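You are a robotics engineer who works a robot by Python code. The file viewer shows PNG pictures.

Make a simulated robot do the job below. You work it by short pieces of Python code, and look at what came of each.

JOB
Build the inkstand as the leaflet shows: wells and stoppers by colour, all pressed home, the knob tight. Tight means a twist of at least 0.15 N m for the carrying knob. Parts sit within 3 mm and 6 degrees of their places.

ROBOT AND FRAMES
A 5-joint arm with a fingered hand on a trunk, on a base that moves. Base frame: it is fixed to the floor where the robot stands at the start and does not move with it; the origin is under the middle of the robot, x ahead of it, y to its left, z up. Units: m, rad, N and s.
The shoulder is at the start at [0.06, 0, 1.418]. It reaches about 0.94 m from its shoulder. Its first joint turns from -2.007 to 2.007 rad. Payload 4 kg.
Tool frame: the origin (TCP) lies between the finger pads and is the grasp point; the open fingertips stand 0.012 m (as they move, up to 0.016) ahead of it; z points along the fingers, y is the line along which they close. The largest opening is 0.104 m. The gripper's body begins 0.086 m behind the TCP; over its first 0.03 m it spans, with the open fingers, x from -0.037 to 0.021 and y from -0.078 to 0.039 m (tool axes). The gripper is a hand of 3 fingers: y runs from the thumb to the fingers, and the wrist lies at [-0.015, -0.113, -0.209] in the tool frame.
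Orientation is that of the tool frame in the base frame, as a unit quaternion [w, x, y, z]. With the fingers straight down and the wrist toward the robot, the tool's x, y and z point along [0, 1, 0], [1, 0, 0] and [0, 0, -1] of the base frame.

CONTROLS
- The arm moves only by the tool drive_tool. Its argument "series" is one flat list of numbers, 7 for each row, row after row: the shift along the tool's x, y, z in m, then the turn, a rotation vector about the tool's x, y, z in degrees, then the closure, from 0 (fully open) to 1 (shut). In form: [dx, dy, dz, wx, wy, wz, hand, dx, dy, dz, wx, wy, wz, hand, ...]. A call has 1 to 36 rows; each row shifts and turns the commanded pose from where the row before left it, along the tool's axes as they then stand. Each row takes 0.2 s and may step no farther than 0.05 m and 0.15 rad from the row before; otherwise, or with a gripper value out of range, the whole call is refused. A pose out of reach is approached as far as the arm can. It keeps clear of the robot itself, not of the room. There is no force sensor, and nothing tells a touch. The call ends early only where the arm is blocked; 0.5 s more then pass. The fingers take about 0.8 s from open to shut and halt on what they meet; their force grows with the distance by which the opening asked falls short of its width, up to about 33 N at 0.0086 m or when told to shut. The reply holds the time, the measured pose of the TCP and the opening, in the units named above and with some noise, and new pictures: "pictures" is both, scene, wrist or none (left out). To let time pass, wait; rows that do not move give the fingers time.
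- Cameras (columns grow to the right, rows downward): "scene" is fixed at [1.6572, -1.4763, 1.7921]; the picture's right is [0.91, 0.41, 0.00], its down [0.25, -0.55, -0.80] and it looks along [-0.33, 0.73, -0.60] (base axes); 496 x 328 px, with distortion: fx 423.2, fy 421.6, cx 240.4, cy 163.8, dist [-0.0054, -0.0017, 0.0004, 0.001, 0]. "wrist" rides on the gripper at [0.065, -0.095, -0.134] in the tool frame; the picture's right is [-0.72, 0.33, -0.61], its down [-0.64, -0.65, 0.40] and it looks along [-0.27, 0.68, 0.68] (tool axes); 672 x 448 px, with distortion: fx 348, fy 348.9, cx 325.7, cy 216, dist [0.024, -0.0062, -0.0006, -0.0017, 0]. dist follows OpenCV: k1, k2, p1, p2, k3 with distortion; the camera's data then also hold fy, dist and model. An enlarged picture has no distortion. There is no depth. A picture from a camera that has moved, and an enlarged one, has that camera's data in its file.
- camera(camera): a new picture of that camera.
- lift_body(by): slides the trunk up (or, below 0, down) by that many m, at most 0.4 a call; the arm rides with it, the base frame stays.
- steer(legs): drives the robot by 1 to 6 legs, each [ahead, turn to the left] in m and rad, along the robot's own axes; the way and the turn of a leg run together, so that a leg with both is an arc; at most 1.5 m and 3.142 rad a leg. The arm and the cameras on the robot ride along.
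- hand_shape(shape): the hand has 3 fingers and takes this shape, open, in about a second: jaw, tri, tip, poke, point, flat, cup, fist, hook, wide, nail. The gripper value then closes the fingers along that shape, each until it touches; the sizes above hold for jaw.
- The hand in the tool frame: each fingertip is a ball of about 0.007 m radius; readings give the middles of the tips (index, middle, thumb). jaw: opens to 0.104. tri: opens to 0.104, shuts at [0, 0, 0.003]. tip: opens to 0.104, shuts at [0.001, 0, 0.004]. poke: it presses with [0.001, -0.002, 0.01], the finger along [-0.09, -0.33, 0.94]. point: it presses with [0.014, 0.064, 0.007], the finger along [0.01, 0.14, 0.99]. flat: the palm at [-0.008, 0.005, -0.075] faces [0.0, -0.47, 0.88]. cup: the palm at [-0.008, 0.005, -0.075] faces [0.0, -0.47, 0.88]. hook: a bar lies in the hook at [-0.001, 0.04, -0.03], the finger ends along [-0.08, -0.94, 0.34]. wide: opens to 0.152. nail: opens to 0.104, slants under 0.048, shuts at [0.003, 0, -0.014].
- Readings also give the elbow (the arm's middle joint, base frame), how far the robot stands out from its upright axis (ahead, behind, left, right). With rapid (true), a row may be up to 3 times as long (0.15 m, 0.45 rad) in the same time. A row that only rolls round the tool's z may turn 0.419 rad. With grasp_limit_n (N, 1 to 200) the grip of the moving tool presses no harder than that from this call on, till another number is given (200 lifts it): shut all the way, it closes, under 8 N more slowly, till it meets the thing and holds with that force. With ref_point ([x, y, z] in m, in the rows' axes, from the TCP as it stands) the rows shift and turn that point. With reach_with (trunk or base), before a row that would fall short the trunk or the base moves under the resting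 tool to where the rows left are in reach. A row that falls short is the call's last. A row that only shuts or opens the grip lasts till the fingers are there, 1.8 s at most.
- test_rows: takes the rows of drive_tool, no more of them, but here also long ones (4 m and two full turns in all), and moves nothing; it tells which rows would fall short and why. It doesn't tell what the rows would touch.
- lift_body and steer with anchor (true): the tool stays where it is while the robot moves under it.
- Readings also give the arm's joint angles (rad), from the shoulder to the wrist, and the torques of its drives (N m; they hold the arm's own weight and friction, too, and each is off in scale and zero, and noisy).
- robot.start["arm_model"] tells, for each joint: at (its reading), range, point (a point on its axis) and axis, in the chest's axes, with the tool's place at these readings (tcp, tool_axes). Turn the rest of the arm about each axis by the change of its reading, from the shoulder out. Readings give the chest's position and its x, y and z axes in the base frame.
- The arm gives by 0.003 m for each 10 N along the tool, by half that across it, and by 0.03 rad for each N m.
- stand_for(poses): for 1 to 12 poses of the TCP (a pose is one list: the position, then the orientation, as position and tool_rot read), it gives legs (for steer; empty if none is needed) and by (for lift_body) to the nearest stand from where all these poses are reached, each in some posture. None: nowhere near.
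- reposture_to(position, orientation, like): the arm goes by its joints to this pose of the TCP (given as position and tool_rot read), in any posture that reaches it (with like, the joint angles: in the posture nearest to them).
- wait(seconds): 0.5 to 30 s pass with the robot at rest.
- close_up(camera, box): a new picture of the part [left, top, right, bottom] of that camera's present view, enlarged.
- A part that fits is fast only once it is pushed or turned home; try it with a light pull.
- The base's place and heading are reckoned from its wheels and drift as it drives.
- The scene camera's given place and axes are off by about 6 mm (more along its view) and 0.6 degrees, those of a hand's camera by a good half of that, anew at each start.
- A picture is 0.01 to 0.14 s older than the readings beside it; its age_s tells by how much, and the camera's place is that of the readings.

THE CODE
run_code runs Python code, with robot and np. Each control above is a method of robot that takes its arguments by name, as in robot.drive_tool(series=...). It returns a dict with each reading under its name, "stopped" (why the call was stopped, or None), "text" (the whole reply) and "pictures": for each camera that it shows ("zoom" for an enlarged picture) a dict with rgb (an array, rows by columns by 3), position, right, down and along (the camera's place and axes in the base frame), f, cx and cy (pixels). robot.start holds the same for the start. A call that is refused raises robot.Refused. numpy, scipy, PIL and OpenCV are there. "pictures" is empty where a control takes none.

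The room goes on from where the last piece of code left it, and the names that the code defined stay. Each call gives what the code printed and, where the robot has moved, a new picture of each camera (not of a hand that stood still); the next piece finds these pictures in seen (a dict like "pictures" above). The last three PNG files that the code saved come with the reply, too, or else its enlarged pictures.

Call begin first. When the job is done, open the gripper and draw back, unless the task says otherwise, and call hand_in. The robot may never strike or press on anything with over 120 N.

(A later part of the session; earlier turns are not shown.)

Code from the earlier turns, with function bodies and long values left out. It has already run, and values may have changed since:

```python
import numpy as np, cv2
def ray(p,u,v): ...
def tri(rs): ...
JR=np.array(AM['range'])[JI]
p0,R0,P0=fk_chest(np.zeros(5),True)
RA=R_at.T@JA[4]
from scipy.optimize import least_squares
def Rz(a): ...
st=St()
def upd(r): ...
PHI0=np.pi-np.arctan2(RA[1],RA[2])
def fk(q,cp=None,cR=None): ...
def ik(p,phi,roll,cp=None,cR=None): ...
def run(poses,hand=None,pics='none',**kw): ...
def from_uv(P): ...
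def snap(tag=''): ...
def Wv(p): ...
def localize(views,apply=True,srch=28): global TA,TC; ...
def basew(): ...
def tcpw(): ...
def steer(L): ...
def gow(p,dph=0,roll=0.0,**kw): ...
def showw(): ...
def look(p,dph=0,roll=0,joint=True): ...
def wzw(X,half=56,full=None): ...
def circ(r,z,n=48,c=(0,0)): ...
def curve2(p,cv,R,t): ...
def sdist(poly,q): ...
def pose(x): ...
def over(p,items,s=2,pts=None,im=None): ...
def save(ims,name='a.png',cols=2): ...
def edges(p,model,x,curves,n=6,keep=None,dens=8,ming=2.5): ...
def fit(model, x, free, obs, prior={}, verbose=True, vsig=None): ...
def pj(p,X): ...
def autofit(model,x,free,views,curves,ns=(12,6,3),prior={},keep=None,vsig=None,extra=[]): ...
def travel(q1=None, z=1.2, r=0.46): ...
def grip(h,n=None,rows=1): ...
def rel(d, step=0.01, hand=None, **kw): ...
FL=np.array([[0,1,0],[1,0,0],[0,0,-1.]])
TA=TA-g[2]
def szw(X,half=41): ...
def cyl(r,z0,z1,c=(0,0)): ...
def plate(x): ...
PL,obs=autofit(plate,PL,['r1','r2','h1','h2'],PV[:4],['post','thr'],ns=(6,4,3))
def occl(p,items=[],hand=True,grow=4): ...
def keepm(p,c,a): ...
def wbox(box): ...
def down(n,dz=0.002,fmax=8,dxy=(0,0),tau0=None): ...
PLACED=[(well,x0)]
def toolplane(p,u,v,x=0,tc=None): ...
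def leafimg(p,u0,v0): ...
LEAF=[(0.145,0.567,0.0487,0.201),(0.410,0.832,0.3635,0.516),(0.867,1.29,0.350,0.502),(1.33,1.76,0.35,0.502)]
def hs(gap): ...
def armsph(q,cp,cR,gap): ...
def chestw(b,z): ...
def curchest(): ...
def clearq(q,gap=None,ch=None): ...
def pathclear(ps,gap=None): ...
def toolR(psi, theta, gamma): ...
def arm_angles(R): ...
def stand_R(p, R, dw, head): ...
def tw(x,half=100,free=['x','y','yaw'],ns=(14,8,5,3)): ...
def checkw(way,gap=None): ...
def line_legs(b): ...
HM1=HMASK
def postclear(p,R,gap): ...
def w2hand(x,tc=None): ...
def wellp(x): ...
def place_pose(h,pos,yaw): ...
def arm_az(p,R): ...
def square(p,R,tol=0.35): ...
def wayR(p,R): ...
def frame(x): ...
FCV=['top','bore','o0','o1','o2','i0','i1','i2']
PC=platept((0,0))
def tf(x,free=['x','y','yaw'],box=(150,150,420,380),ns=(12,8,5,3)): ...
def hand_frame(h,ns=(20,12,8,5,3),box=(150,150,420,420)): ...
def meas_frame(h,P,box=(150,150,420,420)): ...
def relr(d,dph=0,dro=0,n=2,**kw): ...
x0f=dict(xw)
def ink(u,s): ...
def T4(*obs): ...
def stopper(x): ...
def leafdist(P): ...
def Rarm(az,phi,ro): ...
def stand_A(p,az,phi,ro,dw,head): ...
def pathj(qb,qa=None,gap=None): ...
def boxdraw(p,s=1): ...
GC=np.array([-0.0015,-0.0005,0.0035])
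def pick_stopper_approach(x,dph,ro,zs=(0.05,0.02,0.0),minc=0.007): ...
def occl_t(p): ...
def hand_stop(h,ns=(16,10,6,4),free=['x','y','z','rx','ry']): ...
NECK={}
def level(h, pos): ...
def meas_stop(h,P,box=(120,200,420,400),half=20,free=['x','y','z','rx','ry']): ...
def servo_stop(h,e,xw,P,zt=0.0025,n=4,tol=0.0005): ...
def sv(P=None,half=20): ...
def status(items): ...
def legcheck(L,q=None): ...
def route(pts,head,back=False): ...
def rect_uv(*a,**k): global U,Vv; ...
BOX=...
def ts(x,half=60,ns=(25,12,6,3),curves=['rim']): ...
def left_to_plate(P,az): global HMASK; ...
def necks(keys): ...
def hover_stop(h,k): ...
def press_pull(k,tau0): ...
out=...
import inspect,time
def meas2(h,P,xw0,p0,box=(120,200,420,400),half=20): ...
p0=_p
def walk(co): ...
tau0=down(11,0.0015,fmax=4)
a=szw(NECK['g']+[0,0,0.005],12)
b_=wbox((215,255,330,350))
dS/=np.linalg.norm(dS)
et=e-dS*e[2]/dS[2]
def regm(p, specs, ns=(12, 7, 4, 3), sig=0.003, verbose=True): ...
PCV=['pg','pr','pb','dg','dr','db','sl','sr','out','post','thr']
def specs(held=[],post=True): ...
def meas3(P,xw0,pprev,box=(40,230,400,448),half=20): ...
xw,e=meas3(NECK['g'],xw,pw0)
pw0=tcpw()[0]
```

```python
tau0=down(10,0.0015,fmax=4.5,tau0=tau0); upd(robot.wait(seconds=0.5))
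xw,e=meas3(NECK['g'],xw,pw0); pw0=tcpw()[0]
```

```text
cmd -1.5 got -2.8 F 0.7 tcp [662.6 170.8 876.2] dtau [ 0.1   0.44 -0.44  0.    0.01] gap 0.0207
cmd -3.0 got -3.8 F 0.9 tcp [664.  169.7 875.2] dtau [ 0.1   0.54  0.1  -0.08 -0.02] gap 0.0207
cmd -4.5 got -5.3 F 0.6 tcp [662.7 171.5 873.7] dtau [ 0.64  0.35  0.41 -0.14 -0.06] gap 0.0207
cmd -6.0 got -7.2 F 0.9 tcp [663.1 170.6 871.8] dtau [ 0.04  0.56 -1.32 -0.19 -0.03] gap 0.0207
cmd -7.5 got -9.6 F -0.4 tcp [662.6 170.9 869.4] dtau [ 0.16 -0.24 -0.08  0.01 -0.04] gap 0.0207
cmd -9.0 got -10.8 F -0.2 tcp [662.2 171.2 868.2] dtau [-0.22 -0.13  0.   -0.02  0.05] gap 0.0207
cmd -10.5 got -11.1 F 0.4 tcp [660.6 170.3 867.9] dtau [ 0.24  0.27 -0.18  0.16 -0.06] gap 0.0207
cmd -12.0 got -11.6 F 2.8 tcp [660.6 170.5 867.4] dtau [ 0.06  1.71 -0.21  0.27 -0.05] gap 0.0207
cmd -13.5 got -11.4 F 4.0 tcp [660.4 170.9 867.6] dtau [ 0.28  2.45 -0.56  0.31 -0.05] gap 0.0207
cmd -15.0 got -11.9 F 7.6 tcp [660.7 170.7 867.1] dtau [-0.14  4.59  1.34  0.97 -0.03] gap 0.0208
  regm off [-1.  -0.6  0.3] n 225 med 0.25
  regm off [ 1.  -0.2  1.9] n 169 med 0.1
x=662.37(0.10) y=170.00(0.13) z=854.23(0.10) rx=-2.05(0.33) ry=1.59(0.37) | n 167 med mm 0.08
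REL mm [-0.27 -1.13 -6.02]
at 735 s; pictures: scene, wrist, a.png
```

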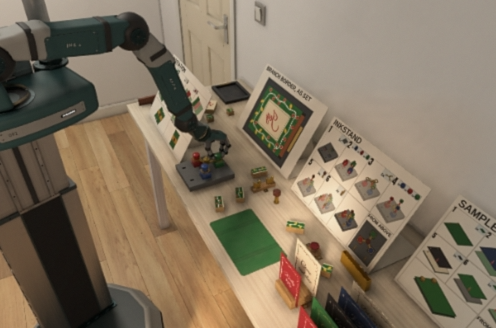

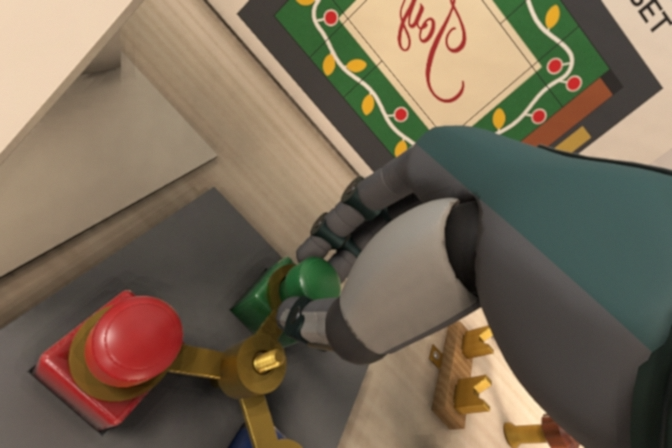

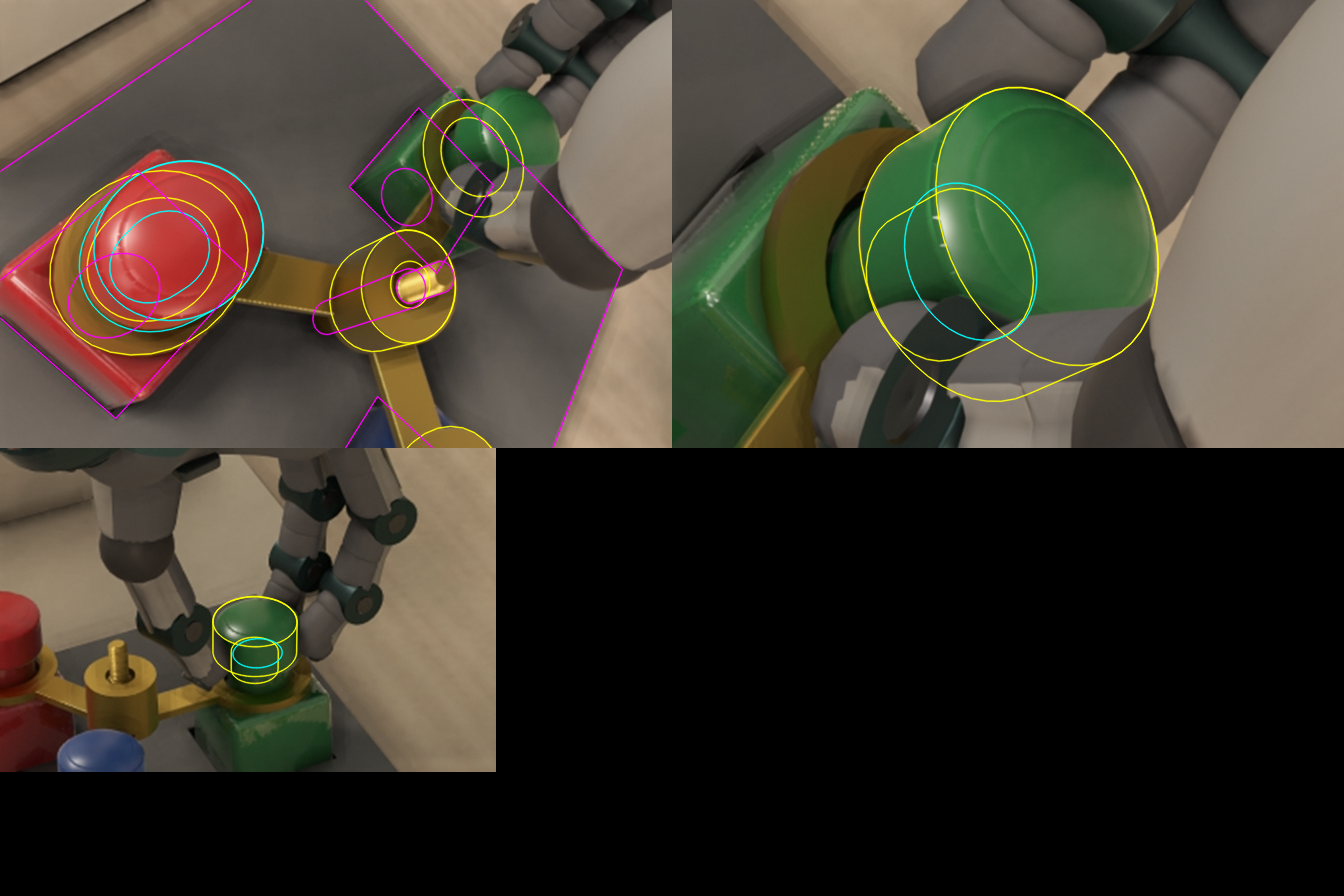

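```python
print(PLACED[3][1])
x0s=press_pull('g',tau0)
```

```text
{'x': np.float64(0.6624086588075851), 'y': np.float64(0.12516875149930415), 'z': np.float64(0.8518065697028748), 'yaw': np.float64(0.010037551645980148), 'rx': np.float64(0.0018544333612756495), 'ry': np.float64(0.00010615152618393209), 'hr': np.float64(0.010976886382015449), 'hh': np.float64(0.015056009255381714), 'br': np.float64(0.0045680643245775915), 'R': np.float64(0.04592484083353627), 'Ro': np.float64(0.01650489161080133), 'Ri': np.float64(0.011097772406239768), 't': 0.0}
cmd -1.5 got -0.1 F 9.6 tcp [661.5 171.3 866.9] dtau [ 1.29  5.79  1.68  1.23 -0.14] gap 0.0186
cmd -3.0 got -0.4 F 11.2 tcp [661.6 171.4 866.6] dtau [ 0.9   6.78  2.43  1.31 -0.05] gap 0.0187
cmd -4.5 got -1.2 F 12.7 tcp [662.3 171.  865.8] dtau [ 0.27  7.7   3.47  1.76 -0.13] gap 0.019
cmd -6.0 got -1.5 F 17.4 tcp [662.3 170.9 865.5] dtau [ 0.76 10.53  3.59  2.14 -0.2 ] gap 0.019
dz 0.0 F 11.9 0.0195
dz 0.0 F 8.4 0.0197
dz 0.0 F 3.6 0.0196
dz 0.0 F 3.1 0.0196
dz 0.0 F 4.0 0.0194
dz 0.5 F 0.1 0.0195
dz 1.5 F -2.3 0.0195
dz 4.5 F -1.6 0.0195
at 743 s; pictures: scene, wrist, a.png
```

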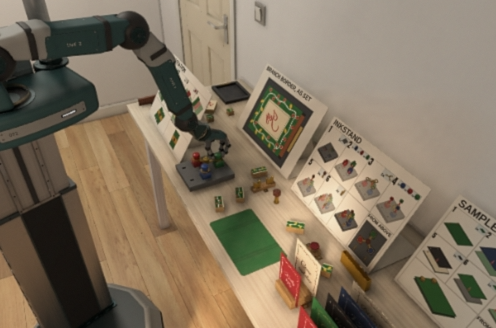

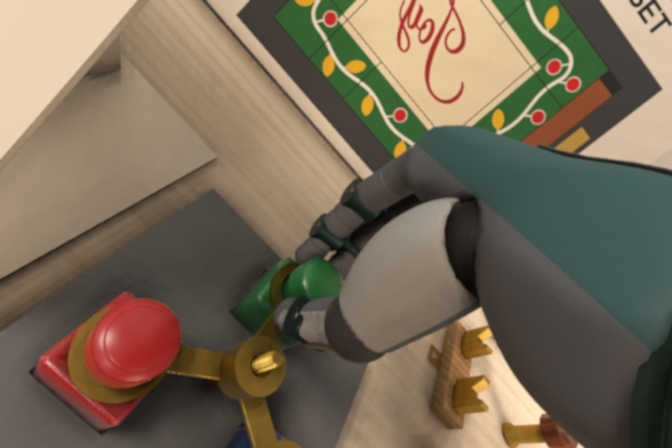

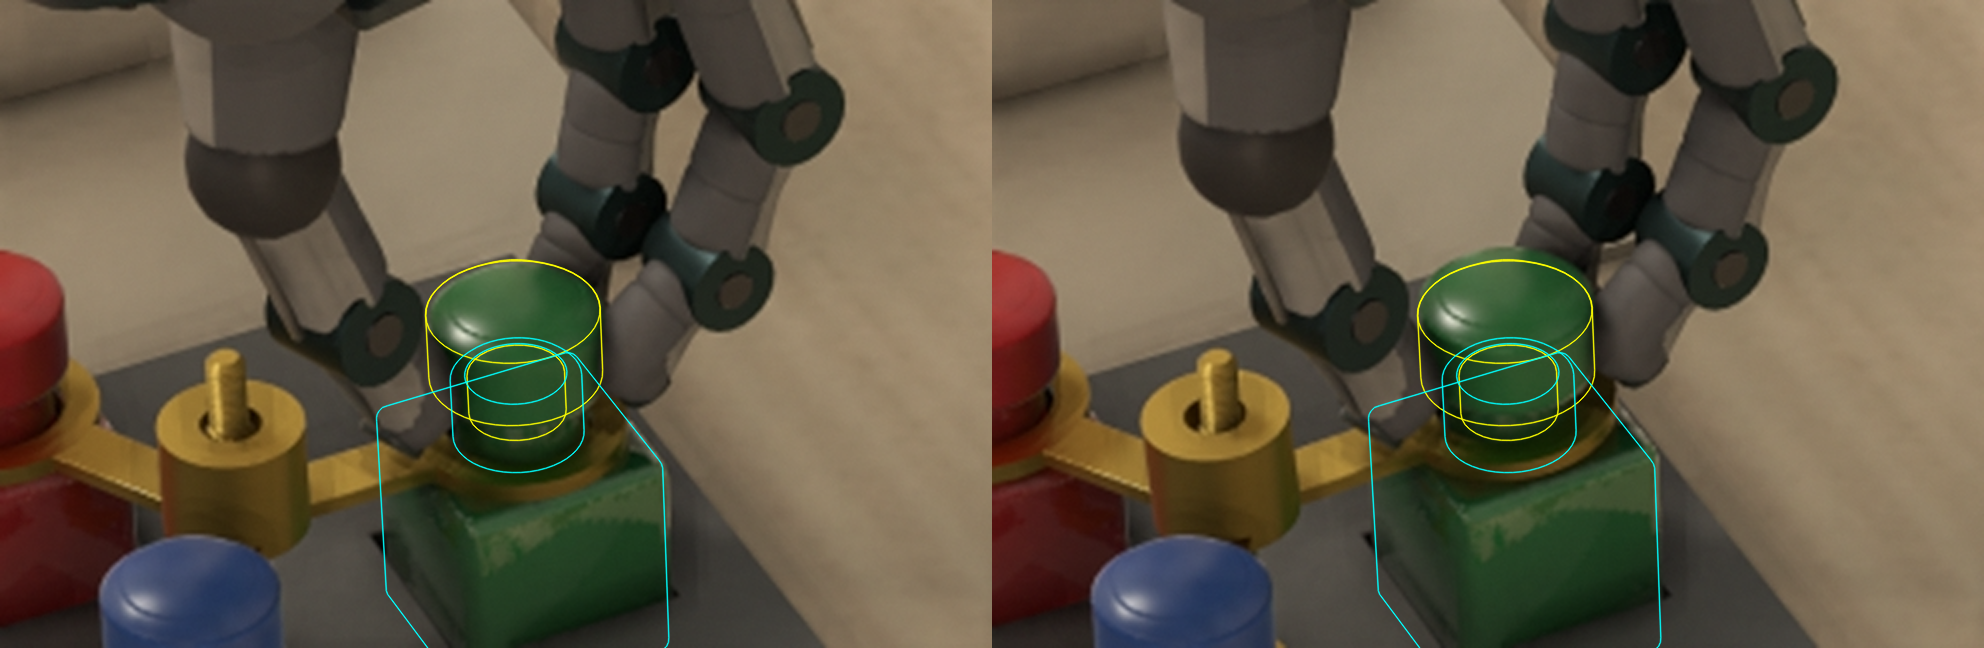

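```python
down(8,0.0015,fmax=5,tau0=tau0); upd(robot.wait(seconds=0.5)); rel([0,0,0.002]); grip(0.72); print(st.gap); rel([0,0,0.02],0.005); rel([0.02,-0.02,0.05],0.015)
gow([0.715,0.10,0.95]); upd(robot.wait(seconds=0.5)); showw()
vw,vsn,out=status([('frame',frame,x0f,FCV,['x','y','z','yaw','rx','ry']),('green',stopper,x0s,['rim','head'],['x','y','z','rx','ry']),('blue',stopper,PLACED[5][1],['rim','head'],['x','y','z','rx','ry']),('red',stopper,PLACED[4][1],['rim','head'],['x','y','z','rx','ry'])])
```

```text
cmd -1.5 got -2.5 F -1.5 tcp [662.  169.9 867.1] dtau [ 0.62 -0.94 -0.31 -0.32 -0.02] gap 0.0181
cmd -3.0 got -3.6 F 1.1 tcp [662.1 170.5 866. ] dtau [ 1.01  0.66 -0.67 -0.15 -0.08] gap 0.0181
cmd -4.5 got -4.1 F 1.7 tcp [661.8 169.9 865.5] dtau [ 0.6   1.03  1.18  0.34 -0.04] gap 0.0181
cmd -6.0 got -6.1 F 6.0 tcp [661.5 170.1 863.5] dtau [ 1.53  3.64  2.77  0.94 -0.1 ] gap 0.0183
0.0291
tcp [0.716  0.1015 0.9503] yaw_y 97.67 z [ 0.0045 -0.0004 -1.    ] q [-1.386  1.192  1.815 -0.51  -0.009] gap 0.0298 tau [ -0.02 -19.9   -4.41  -0.89   0.05] chest z 1.416
  reg off [-1.2 -1.   0.9] 155
  reg off [ 0.8 -0.2  1.6] 100
x=662.61(0.06) y=124.61(0.08) z=852.22(0.11) yaw=0.70(0.10) rx=0.17(0.15) ry=0.01(0.17) | n 199 med mm 0.12
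    frame shift mm [-0.9  -0.12 -0.01]
x=662.92(0.27) y=169.89(0.24) z=853.62(0.22) rx=-1.61(0.64) ry=0.41(0.96) | n 76 med mm 0.17
    green shift mm [ 0.28 -1.25  0.38]
x=702.68(0.23) y=101.12(0.20) z=853.29(0.15) rx=-3.56(0.67) ry=2.45(0.83) | n 90 med mm 0.14
    blue shift mm [ 0.36 -0.32  0.25]
x=622.85(0.20) y=101.48(0.22) z=853.22(0.23) rx=0.33(0.79) ry=0.07(0.68) | n 78 med mm 0.09
    red shift mm [-0.28  0.75 -0.11]
at 753 s; pictures: scene, wrist, 1195_zoom.png, 1196_zoom.png
```

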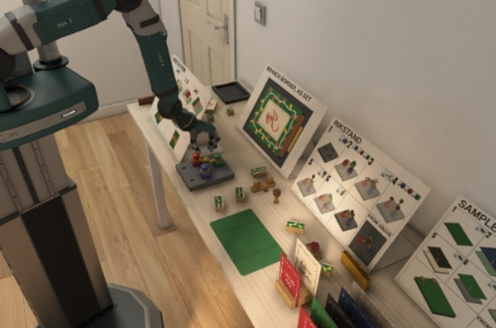

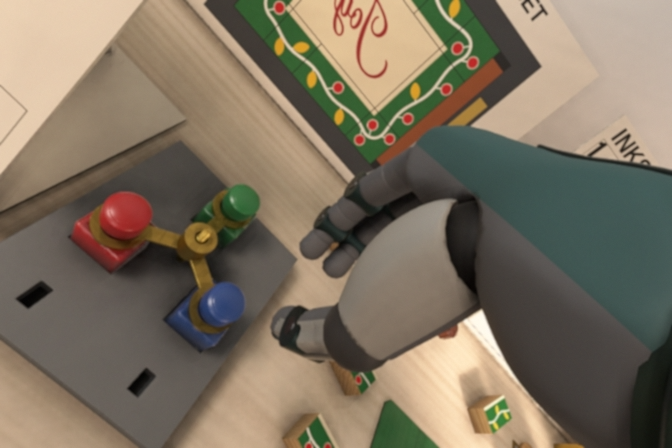

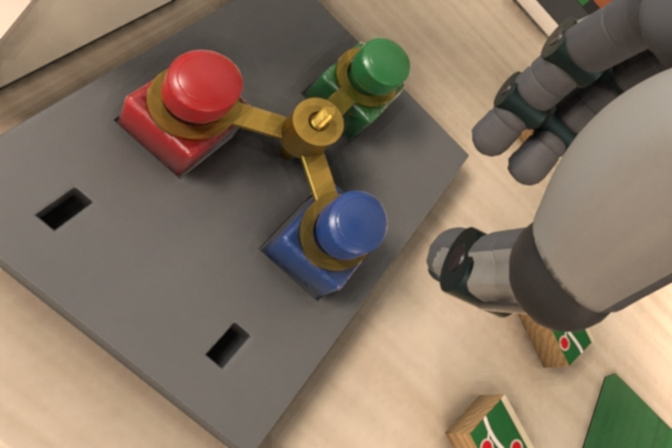

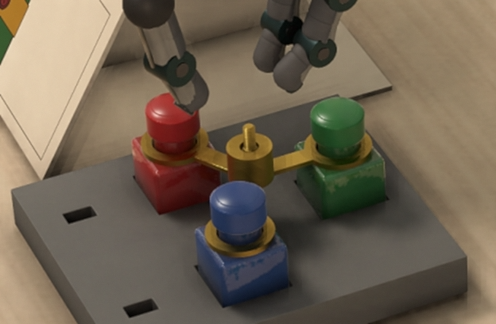

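```python
PLACED[3]=out[0]; PLACED[4]=out[3]; PLACED[5]=out[2]; PLACED.append(out[1])
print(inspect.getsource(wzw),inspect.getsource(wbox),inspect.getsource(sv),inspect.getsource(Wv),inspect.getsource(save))
print(BOX,LEAF)
KN=np.array([0.915,0.287,0.83])
ps,cl=checkw([([0.80,0.12,0.98],0,0),([0.93,0.17,0.96],0,0)]); assert cl[0]>0.03; run(ps); upd(robot.wait(seconds=0.5)); showw()
k1=Wv(wzw(KN,60)); r1=Wv(wzw([0.81,0.285,0.825],70)); f1=Wv(snap()); ks=szw(KN,18); rs=szw([0.81,0.285,0.825],20)
save([k1['rgb'],r1['rgb'],ks['rgb'],rs['rgb']])
```

```text
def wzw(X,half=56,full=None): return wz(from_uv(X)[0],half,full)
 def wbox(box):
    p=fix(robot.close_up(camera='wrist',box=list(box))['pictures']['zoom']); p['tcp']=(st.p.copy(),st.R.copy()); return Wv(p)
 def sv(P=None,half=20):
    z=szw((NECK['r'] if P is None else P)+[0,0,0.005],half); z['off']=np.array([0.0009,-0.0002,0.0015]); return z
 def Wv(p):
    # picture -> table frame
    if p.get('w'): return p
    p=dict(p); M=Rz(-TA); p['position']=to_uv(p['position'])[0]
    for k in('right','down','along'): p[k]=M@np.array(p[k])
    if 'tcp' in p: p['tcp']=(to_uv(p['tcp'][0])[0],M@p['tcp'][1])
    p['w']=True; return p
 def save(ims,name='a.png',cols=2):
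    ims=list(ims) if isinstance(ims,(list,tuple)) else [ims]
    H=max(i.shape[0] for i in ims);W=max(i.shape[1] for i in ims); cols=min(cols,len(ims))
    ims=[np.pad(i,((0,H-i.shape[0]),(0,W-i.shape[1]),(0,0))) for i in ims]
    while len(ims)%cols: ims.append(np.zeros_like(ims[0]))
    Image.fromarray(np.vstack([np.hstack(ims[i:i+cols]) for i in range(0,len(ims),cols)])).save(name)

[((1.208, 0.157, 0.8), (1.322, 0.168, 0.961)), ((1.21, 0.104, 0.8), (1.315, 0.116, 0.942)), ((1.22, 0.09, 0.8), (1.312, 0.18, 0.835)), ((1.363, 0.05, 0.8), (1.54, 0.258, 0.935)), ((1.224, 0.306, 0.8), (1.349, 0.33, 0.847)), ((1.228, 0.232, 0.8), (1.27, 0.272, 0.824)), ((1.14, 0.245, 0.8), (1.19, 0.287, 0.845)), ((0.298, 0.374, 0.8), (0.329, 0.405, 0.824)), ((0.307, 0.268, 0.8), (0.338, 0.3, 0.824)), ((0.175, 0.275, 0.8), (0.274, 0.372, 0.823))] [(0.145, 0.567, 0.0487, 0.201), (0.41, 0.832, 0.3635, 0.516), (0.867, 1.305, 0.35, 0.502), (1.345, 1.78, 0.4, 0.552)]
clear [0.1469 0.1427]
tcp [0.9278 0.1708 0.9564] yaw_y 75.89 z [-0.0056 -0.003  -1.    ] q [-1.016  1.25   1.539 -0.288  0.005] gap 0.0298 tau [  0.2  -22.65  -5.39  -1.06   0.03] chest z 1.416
at 756 s; pictures: scene, wrist, a.png
```

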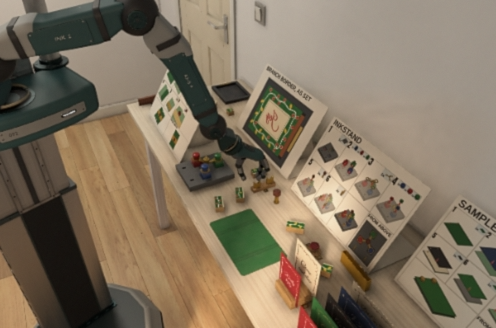

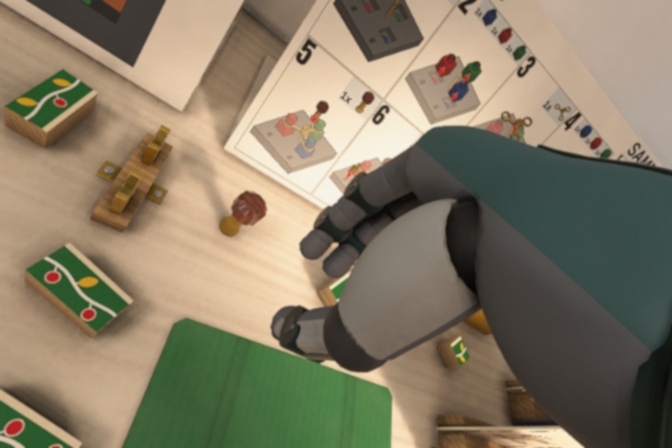

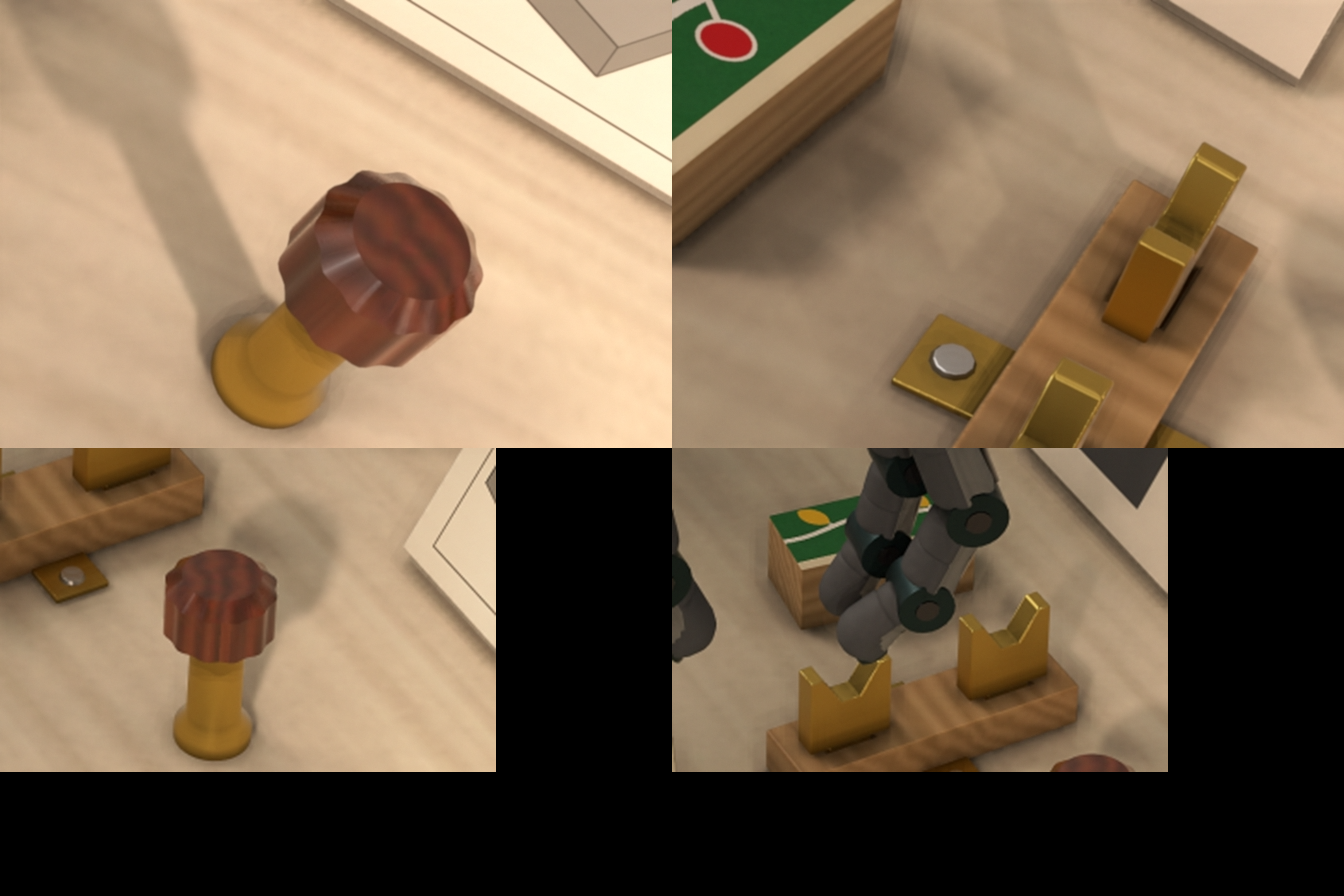

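```python
RS=np.array([0.825,0.265,0.825])
r1=Wv(wzw(RS,80))
ps,cl=checkw([([0.99,0.2,0.95],0,0)]); assert cl[0]>0.03; run(ps); upd(robot.wait(seconds=0.5))
k2=Wv(wzw(KN,65)); r2=Wv(wzw(RS,85)); f2=Wv(snap())
ps,cl=checkw([([0.9,0.12,0.96],8,0)]); assert cl[0]>0.03; run(ps); upd(robot.wait(seconds=0.5))
k3=Wv(wzw(KN,56)); r3=Wv(wzw(RS,70)); f3=Wv(snap()); rs=szw(RS,22)
save([k2['rgb'],r2['rgb'],k3['rgb'],r3['rgb']],'a.png')
l5=robot.close_up(camera='scene',box=[292,165,392,231])['pictures']['zoom']['rgb']; l6=robot.close_up(camera='scene',box=[325,200,415,275])['pictures']['zoom']['rgb']
save([cv2.resize(l5,None,fx=1.5,fy=1.5),cv2.resize(l6,None,fx=1.5,fy=1.5),rs['rgb']],'b.png')
```

```text
clear [0.1606 0.135 ]
clear [0.1783 0.1386]
at 759 s; pictures: scene, wrist, a.png, b.png
```

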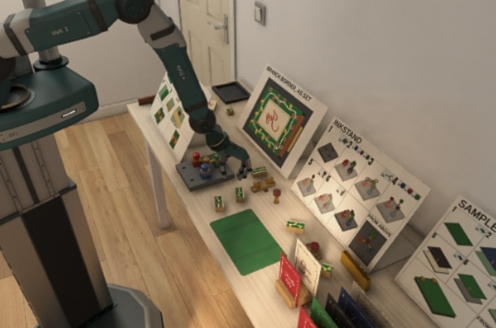

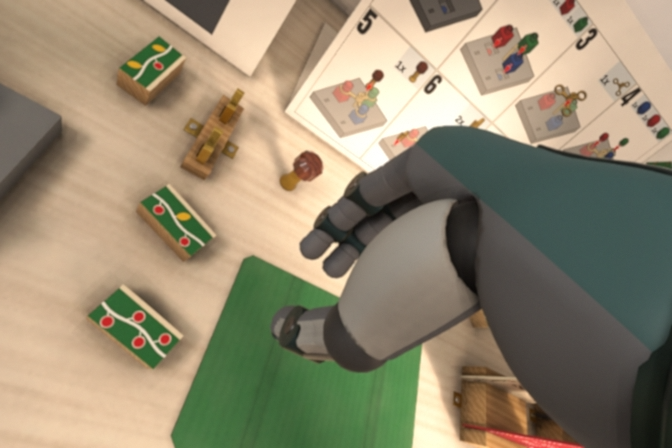

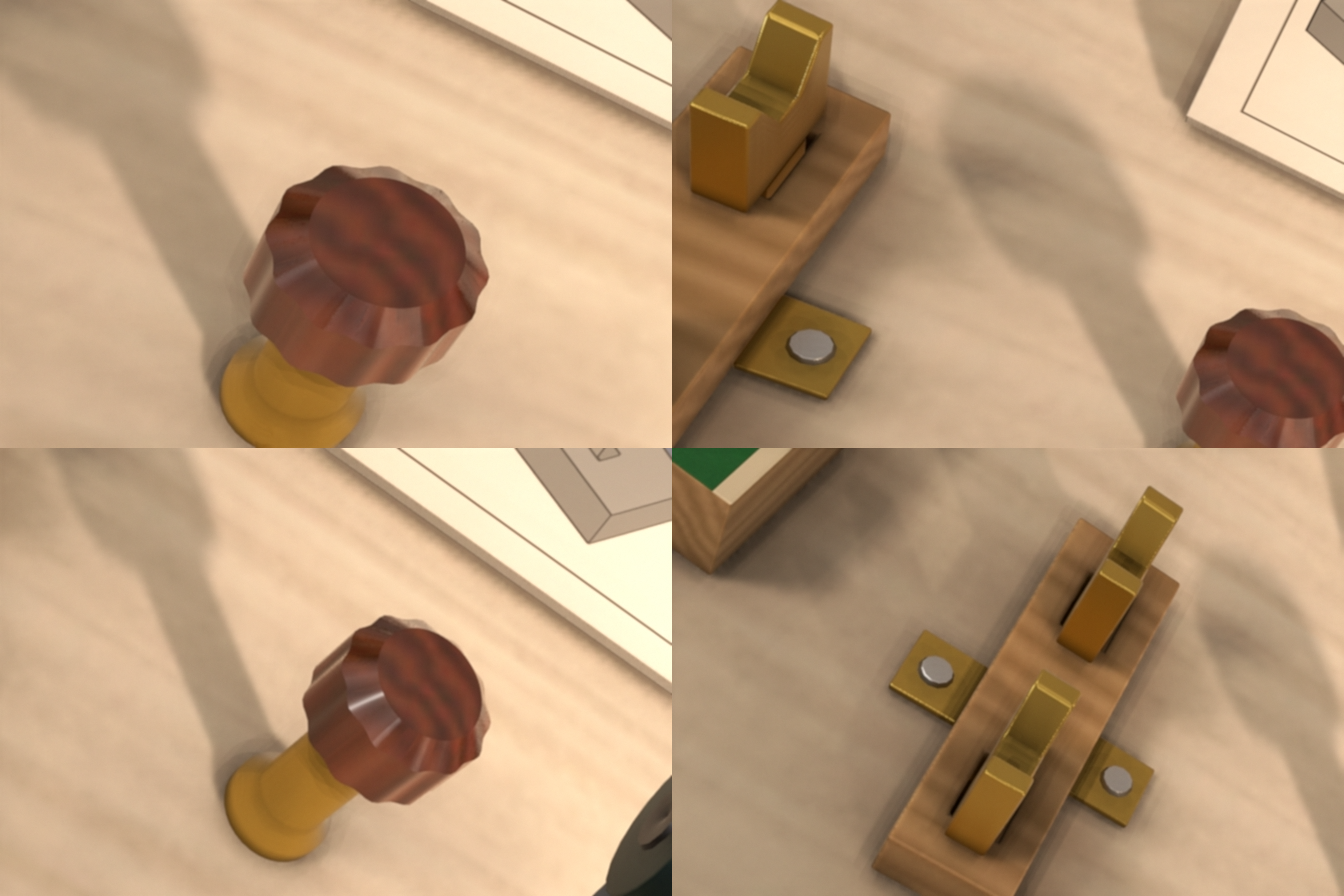

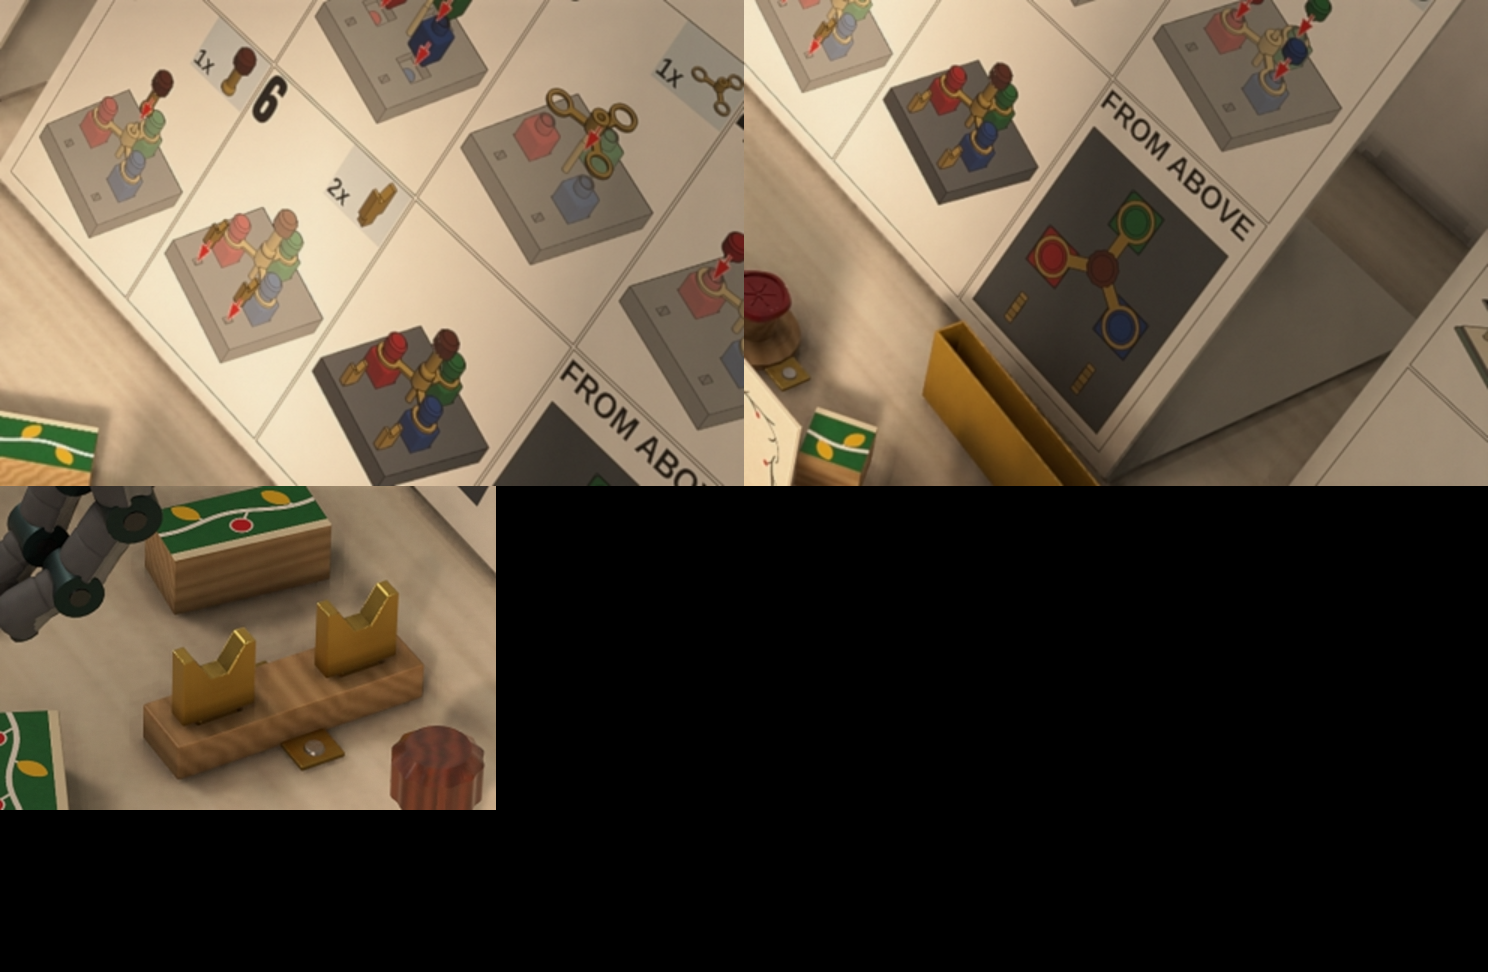

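```python
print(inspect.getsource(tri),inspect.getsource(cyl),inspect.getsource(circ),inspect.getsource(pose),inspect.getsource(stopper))
ks['off']=np.array([0.0009,-0.0002,0.0016])
try:
    print(tri([k1,k2,k3,ks],[(412,240),(388,241),(432,235),(221,125)]))
    print(tri([k1,k2,k3,ks],[(270,370),(292,400),(278,358),(212,286)]))
except Exception as ex_: print(ex_)
```

```text
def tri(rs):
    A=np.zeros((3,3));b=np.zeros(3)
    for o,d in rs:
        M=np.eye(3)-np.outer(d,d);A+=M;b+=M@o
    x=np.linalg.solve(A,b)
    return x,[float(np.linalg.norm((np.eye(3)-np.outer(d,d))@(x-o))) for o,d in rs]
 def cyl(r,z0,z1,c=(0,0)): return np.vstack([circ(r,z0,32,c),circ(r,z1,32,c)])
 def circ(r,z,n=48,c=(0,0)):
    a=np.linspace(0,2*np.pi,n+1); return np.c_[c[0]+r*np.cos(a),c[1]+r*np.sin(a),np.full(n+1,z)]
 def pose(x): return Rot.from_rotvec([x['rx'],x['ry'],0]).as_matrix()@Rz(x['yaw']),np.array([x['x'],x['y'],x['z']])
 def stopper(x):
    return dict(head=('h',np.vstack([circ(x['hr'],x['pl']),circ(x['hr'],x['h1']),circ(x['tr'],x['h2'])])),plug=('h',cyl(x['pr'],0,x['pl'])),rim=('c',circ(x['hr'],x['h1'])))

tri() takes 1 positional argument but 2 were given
at 759 s; pictures: none, as the robot has not moved
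```

```python
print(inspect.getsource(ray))
kt=tri([ray(p_,u_) for p_,u_ in zip([k1,k2,k3,ks],[(412,240),(388,241),(432,235),(221,125)])]); print(kt)
kf=tri([ray(p_,u_) for p_,u_ in zip([k1,k2,k3,ks],[(270,370),(292,400),(278,358),(212,286)])]); print(kf)
def knob(x):
    return dict(top=('c',circ(x['rt'],x['H'])),head=('h',np.vstack([circ(x['rh'],x['z1']),circ(x['rh'],x['z2']),circ(x['rt'],x['H'])])),
      stem=('h',cyl(x['rs'],x['hs'],x['z1'])),foot=('h',np.vstack([circ(x['rf']-0.0005,0),circ(x['rf'],0.0006),circ(x['rf'],x['hf']),circ(x['rs'],x['hs'])])))
xk=dict(x=kt[0][0],y=kt[0][1],z=0.802,yaw=0,rx=0,ry=0,rt=0.0097,H=kt[0][2]-0.802,rh=0.014,z1=kt[0][2]-0.802-0.022,z2=kt[0][2]-0.802-0.004,rs=0.0075,rf=0.0105,hf=0.003,hs=0.007)
save([over(p_,[(knob,xk)],1) for p_ in (k1,k2,k3,ks)])
```

```text
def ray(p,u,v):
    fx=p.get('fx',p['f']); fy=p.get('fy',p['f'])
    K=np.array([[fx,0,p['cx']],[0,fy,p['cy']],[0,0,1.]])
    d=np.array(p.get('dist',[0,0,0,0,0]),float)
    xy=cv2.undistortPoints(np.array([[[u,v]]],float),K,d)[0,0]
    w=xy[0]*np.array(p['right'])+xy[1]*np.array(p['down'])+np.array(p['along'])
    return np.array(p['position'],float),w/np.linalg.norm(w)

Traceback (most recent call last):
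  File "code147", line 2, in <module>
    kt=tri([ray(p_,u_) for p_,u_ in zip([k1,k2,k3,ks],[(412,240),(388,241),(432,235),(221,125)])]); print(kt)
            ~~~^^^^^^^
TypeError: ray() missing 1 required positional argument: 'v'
at 759 s; pictures: none, as the robot has not moved
```

```python
def tri2(vs,us): return tri([ray(p_,*u_) for p_,u_ in zip(vs,us)])
kt=tri2([k1,k2,k3,ks],[(412,240),(388,241),(432,235),(221,125)]); print(kt)
kf=tri2([k1,k2,k3,ks],[(270,370),(292,400),(278,358),(212,286)]); print(kf)
def knob(x):
    return dict(top=('c',circ(x['rt'],x['H'])),head=('h',np.vstack([circ(x['rh'],x['z1']),circ(x['rh'],x['z2']),circ(x['rt'],x['H'])])),
      stem=('h',cyl(x['rs'],x['hs'],x['z1'])),foot=('h',np.vstack([circ(x['rf']-0.0005,0),circ(x['rf'],0.0006),circ(x['rf'],x['hf']),circ(x['rs'],x['hs'])])))
xk=dict(x=kt[0][0],y=kt[0][1],z=0.802,yaw=0,rx=0,ry=0,rt=0.0097,H=kt[0][2]-0.802,rh=0.014,z1=kt[0][2]-0.802-0.022,z2=kt[0][2]-0.802-0.004,rs=0.0075,rf=0.0105,hf=0.003,hs=0.007)
save([over(p_,[(knob,xk)],1) for p_ in (k1,k2,k3,ks)])
```

```text
(array([0.9207, 0.2734, 0.8556]), [0.0005677483858575166, 0.0008751319849531345, 0.0013393138751613435, 0.0003377345294120298])
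(array([0.9211, 0.2739, 0.8019]), [0.000702280049541844, 0.0013985140845622177, 0.0017455230670713545, 0.0007287888715523034])
at 759 s; pictures: a.png
```

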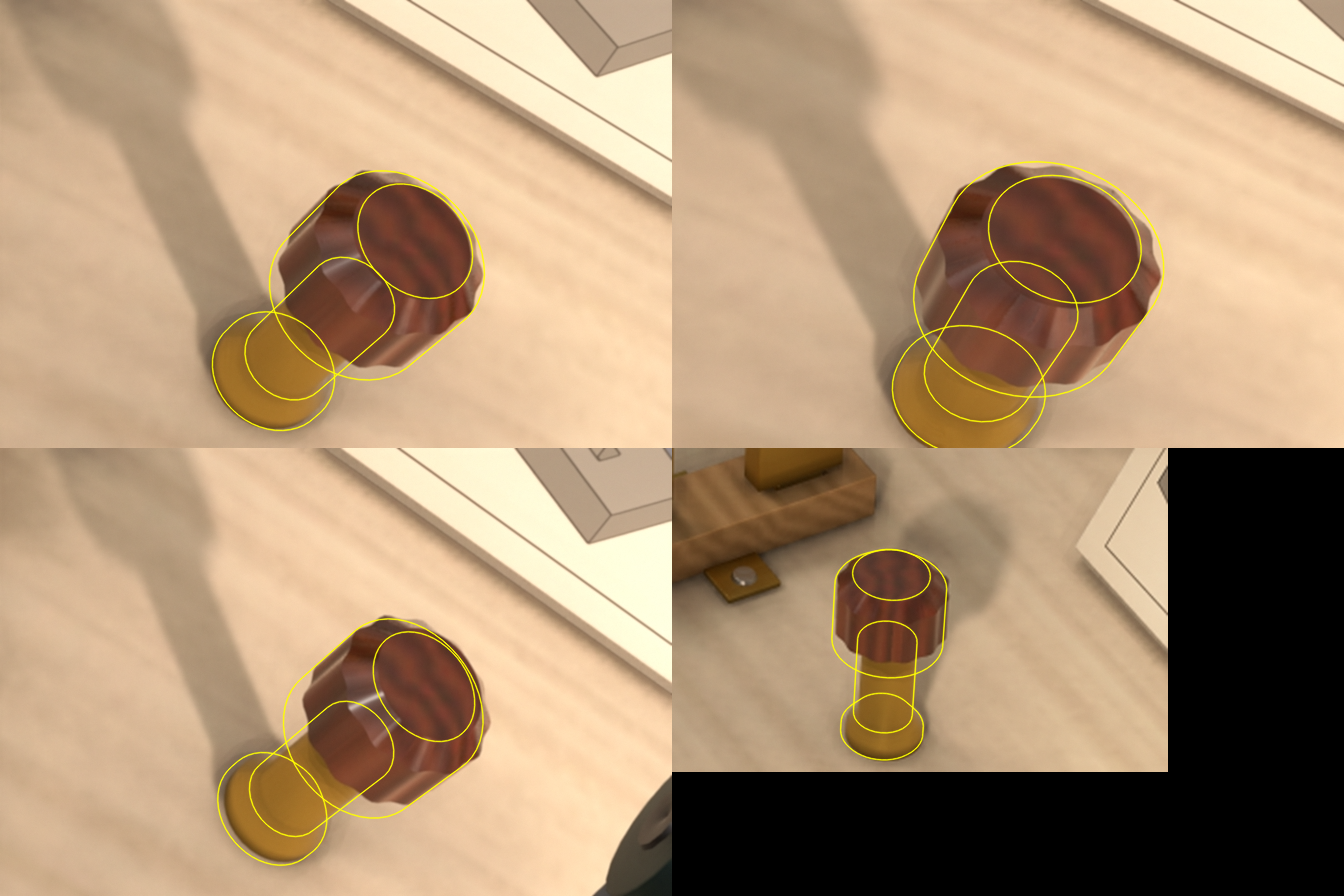

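```python
def flute(x,z,n=145):
    a=np.linspace(0,2*np.pi,n); r=x['rh']-x['d']*(0.5-0.5*np.cos(x['N']*a))**0.8; return np.c_[r*np.cos(a),r*np.sin(a),np.full(n,z)]
def knob(x):
    return dict(top=('c',circ(x['rt'],x['H'])),upp=('c',flute(x,x['z2'])),low=('c',flute(x,x['z1'])),
      stem=('h',cyl(x['rs'],x['hs'],x['z1'])),foot=('h',np.vstack([circ(x['rf']-0.0005,0),circ(x['rf'],0.0006),circ(x['rf'],x['hf']),circ(x['rs'],x['hs'])])))
def hullm(p,P,x,grow):
    R,t=pose(x); m=np.zeros(p['rgb'].shape[:2],np.uint8); cv2.fillConvexPoly(m,cv2.convexHull(np.clip(pj(p,P@R.T+t),-2e4,2e4).astype(np.int32)),255)
    k=np.ones((2*abs(grow)+1,)*2,np.uint8); return cv2.dilate(m,k) if grow>0 else cv2.erode(m,k)
def kmasks(p,x):
    p['km']=dict(low=hullm(p,cyl(x['rh']-x['d']-0.0006,x['z1']+0.0005,x['z2']),x,1)|hullm(p,cyl(x['rh'],x['z2']-0.004,x['z2']),x,1),
      stem=hullm(p,cyl(x['rh'],x['z1'],x['z2']),x,4)|hullm(p,cyl(x['rf'],0,x['hf']+0.002),x,1),
      foot=hullm(p,cyl(x['rh'],x['z1'],x['z2']),x,4)|hullm(p,cyl(x['rs'],x['hs'],x['z1']),x,4))
def keepk(p,c,a):
    m=p['km'].get(c); return keepm(p,c,a) and (m is None or not m[int(a[1]),int(a[0])])
def kfit(x,free,views,curves=['top','upp','low','stem','foot'],ns=(10,6,4,3),prior={},vsig=None,verbose=True):
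    x0=dict(x)
    for j,n in enumerate(ns):
        for p in views: kmasks(p,x)
        obs=[o for p in views for o in edges(p,knob,x,curves,max(2,int(round(n*p.get('ns',1)))),(lambda c,a,p=p:keepk(p,c,a)),dens=6)]
        x=fit(knob,{**x,**{k:x0[k] for k in prior}},free,obs,prior,verbose and j==len(ns)-1,vsig)
    R,t=pose(x);M=knob(x); r=np.concatenate([sdist(curve2(p,M[c],R,t),px)*np.linalg.norm(t-p['position'])/p['f']*1000 for p,c,px in obs]); kfit.cost=np.mean(np.minimum(np.abs(r),0.5))
    return x,obs
xk.update(z1=xk['H']-0.0175,z2=xk['H']-0.004,rs=0.007,rf=0.010,d=0.0,N=12,rh=0.0136)
KV=[k1,k2,k3,ks]
xk,obs=kfit(xk,['x','y','H','rt','z1','z2','rh','rs','rf'],KV,ns=(12,8,6,5),vsig=0.001)
res=[]
for N_ in (10,11,12):
    for y_ in (0,0.25,0.5,0.75):
        x_,o_=kfit(dict(xk,N=N_,d=0.0011,rh=xk['rh']+0.0005,yaw=y_*2*np.pi/N_),['yaw'],KV,['upp','low'],ns=(6,4),verbose=False); res.append((kfit.cost,N_,x_['yaw'])); 
print(np.round(res,3))
_,N_,y_=min(res)
xk,obs=kfit(dict(xk,N=N_,d=0.0011,rh=xk['rh']+0.0005,yaw=y_),['x','y','yaw','H','rt','z1','z2','rh','d','rs','rf'],KV,ns=(6,4,3),vsig=0.001)
save([over(p_,[(knob,xk)],1,np.vstack([o[2] for o in obs if o[0] is p_])) for p_ in KV])
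```

```text
x=920.84(0.53) y=273.16(0.56) H=54.06(0.13) rt=9.97(0.03) z1=37.15(0.14) z2=49.85(0.13) rh=13.93(0.04) rs=6.89(0.07) rf=10.07(0.05) | n 802 med mm 0.1
  offs [[0.6, -0.0, 0.6], [0.5, 0.2, 1.0], [-0.3, -0.4, -0.6], [-0.9, 0.0, 0.5]]
[[ 0.294 10.    -0.072]
 [ 0.3   10.     0.274]
 [ 0.309 10.     0.314]
 [ 0.304 10.     0.384]
 [ 0.276 11.    -0.113]
 [ 0.273 11.    -0.071]
 [ 0.278 11.     0.42 ]
 [ 0.264 11.     0.411]
 [ 0.179 12.    -0.268]
 [ 0.178 12.     0.257]
 [ 0.178 12.     0.257]
 [ 0.175 12.     0.255]]
x=920.87(0.53) y=273.19(0.56) yaw=14.72(0.27) H=54.08(0.12) rt=9.96(0.03) z1=37.18(0.12) z2=50.06(0.12) rh=14.34(0.04) d=0.77(0.04) rs=6.90(0.08) rf=10.06(0.05) | n 802 med mm 0.03
  offs [[0.6, 0.0, 0.6], [0.6, 0.4, 0.9], [-0.3, -0.5, -0.4], [-0.9, 0.1, 0.5]]
at 759 s; pictures: a.png
```

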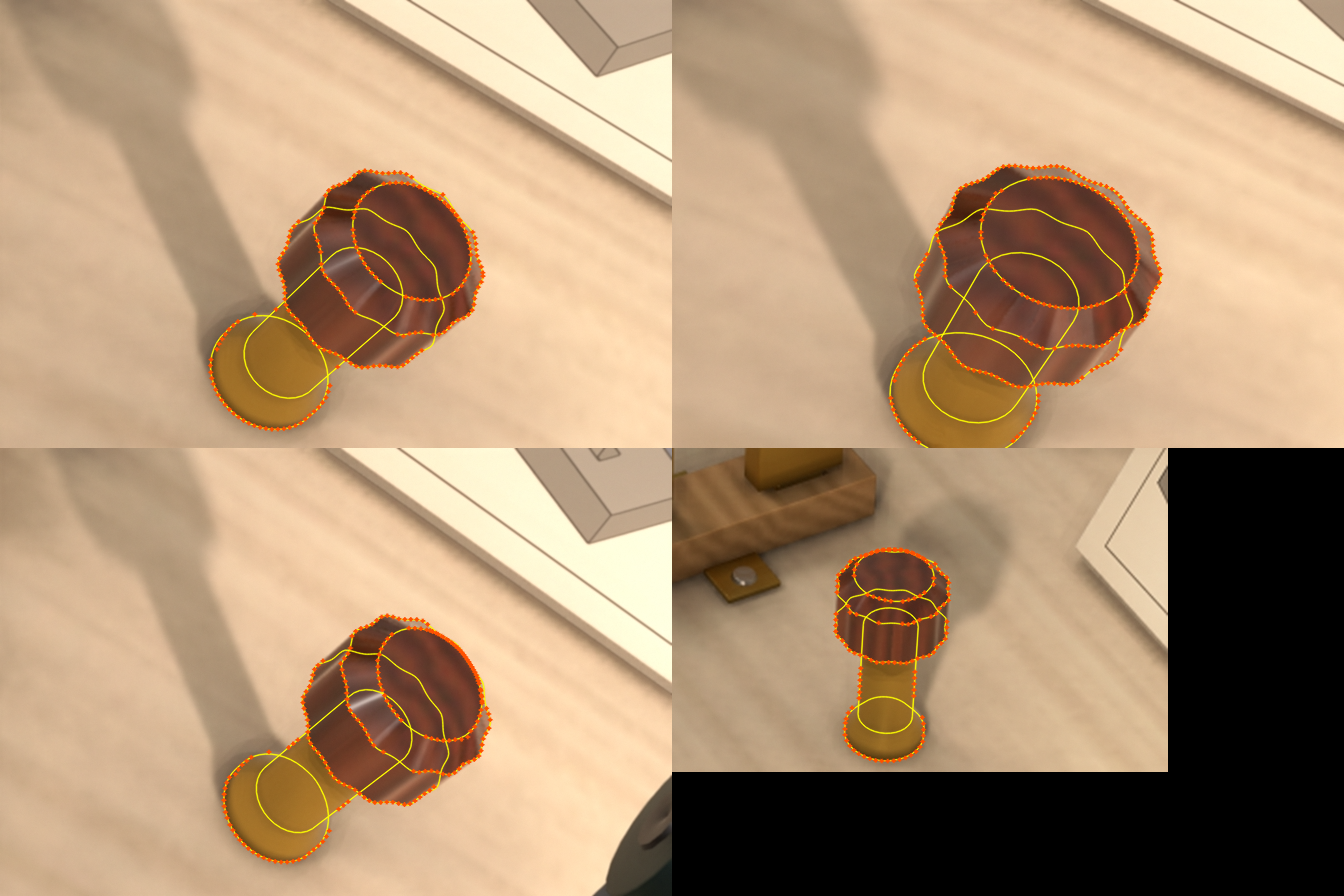

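```python
KNOB=dict(xk)
print(JR,RA,PHI0,np.degrees(np.pi-PHI0),P0,p0,GC,FL)
print({k:v for k,v in st.r.items() if k not in('pictures','text')})
```

```text
[[-1.9548  1.9548]
 [-0.3142  2.7053]
 [ 0.0349  2.5656]
 [-2.0071  2.0071]
 [-3.002   3.002 ]] [-0.      0.6018  0.7986] 2.49578239160683 37.0022023778618 [[ 0.06    0.     -0.0999]
 [ 0.06    0.      0.0001]
 [ 0.0974 -0.      0.3395]
 [ 0.06   -0.      0.6941]
 [ 0.06   -0.      0.7641]] [0.0953 0.0151 0.9294] [-0.0015 -0.0005  0.0035] [[ 0.  1.  0.]
 [ 1.  0.  0.]
 [ 0.  0. -1.]]
{'stopped': None, 'clock': 759.4, 'position': [1.184, -0.4807, 0.9599], 'tool_rot': [-0.028, 0.394, 0.917, -0.064], 'finger_gap': 0.0298, 'shape': 'jaw', 'fingertips': [[0.006, 0.0215, 0.0035], [-0.0106, 0.0222, 0.0043], [0.0007, -0.022, 0.0021]], 'joint angles': [-1.044, 1.175, 0.0, 1.676, 0.0, -0.215, 0.0], 'joint torques': [0.17, -20.91, 0.12, -5.16, 0.02, -0.81, 0.0], 'elbow': [1.0364, -0.6413, 1.5114], 'trunk travel left (down, up)': [-0.929, 0.061], 'robot x, y, heading': [0.7382, -0.8531, -0.284], 'stands out': [0.372, 0.286, 0.535, 0.326], 'chest position': [0.7403, -0.8518, 1.416], 'chest axes': [[0.9599, -0.2804, -0.0001], [0.2804, 0.9599, -0.0003], [0.0002, 0.0002, 1.0]]}
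at 759 s; pictures: none, as the robot has not moved
```

```python
DV=np.degrees(np.pi-PHI0); GK=np.array([-0.002,0.0005,0.003]); ZH=0.0443
def diag(Hc,ro,G=None,dph=None):
    # tcp (table frame) that puts tool point G at Hc with the roll axis upright
    G=GK if G is None else G; dph=DV if dph is None else dph; p=np.array(Hc,float)
    for _ in range(5):
        q=ik(from_uv(p)[0],PHI0+np.radians(dph),ro)
        if q is None: raise Exception('no ik')
        R=Rz(-TA)@fk(q)[1]; p=np.array(Hc)-R@G
    return (p,dph,ro),R,q
gow([0.88,0.1,1.05],0); travel(q1=-0.6)
b_=basew(); print(b_)
L_=route([(0.755,-0.375)],88); c_=legcheck(L_); print(L_,c_); assert c_[0][0]>0.06
steer(L_); print(st.r['stopped'])
HMASK=HM1; travel(q1=0.1)
v1=snap(); v2=look([0.82,0.1,1.05],5); localize([v1,v2]); localize([v1,v2]); showw(); print(basew())
```

```text
[ 0.7397 -0.4395  0.3121]
[[0, 1.025752403145943], [0.06624685658052096, 0], [0, 0.19801493889508004]] (array([0.137, 0.723]), array([ 0.755 , -0.375 ,  1.5359]))
base now [ 0.7552 -0.3763] 87.8
None
loc n 277 d [ 0.9 -0.4  1.7] med 0.38 inl 0.8
loc n 275 d [ 0. -0.  0.] med 0.38 inl 0.8
loc n 275 d [-0.  0. -0.] med 0.38 inl 0.8
tcp [0.8215 0.0999 1.0486] yaw_y 79.09 z [-0.0126 -0.0781 -0.9969] q [ 0.161  0.824  2.288 -0.536 -0.005] gap 0.0298 tau [  0.28 -16.49  -2.69  -0.91   0.03] chest z 1.4154
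[ 0.753  -0.3758  1.5314]
at 773 s; pictures: scene, wrist
```

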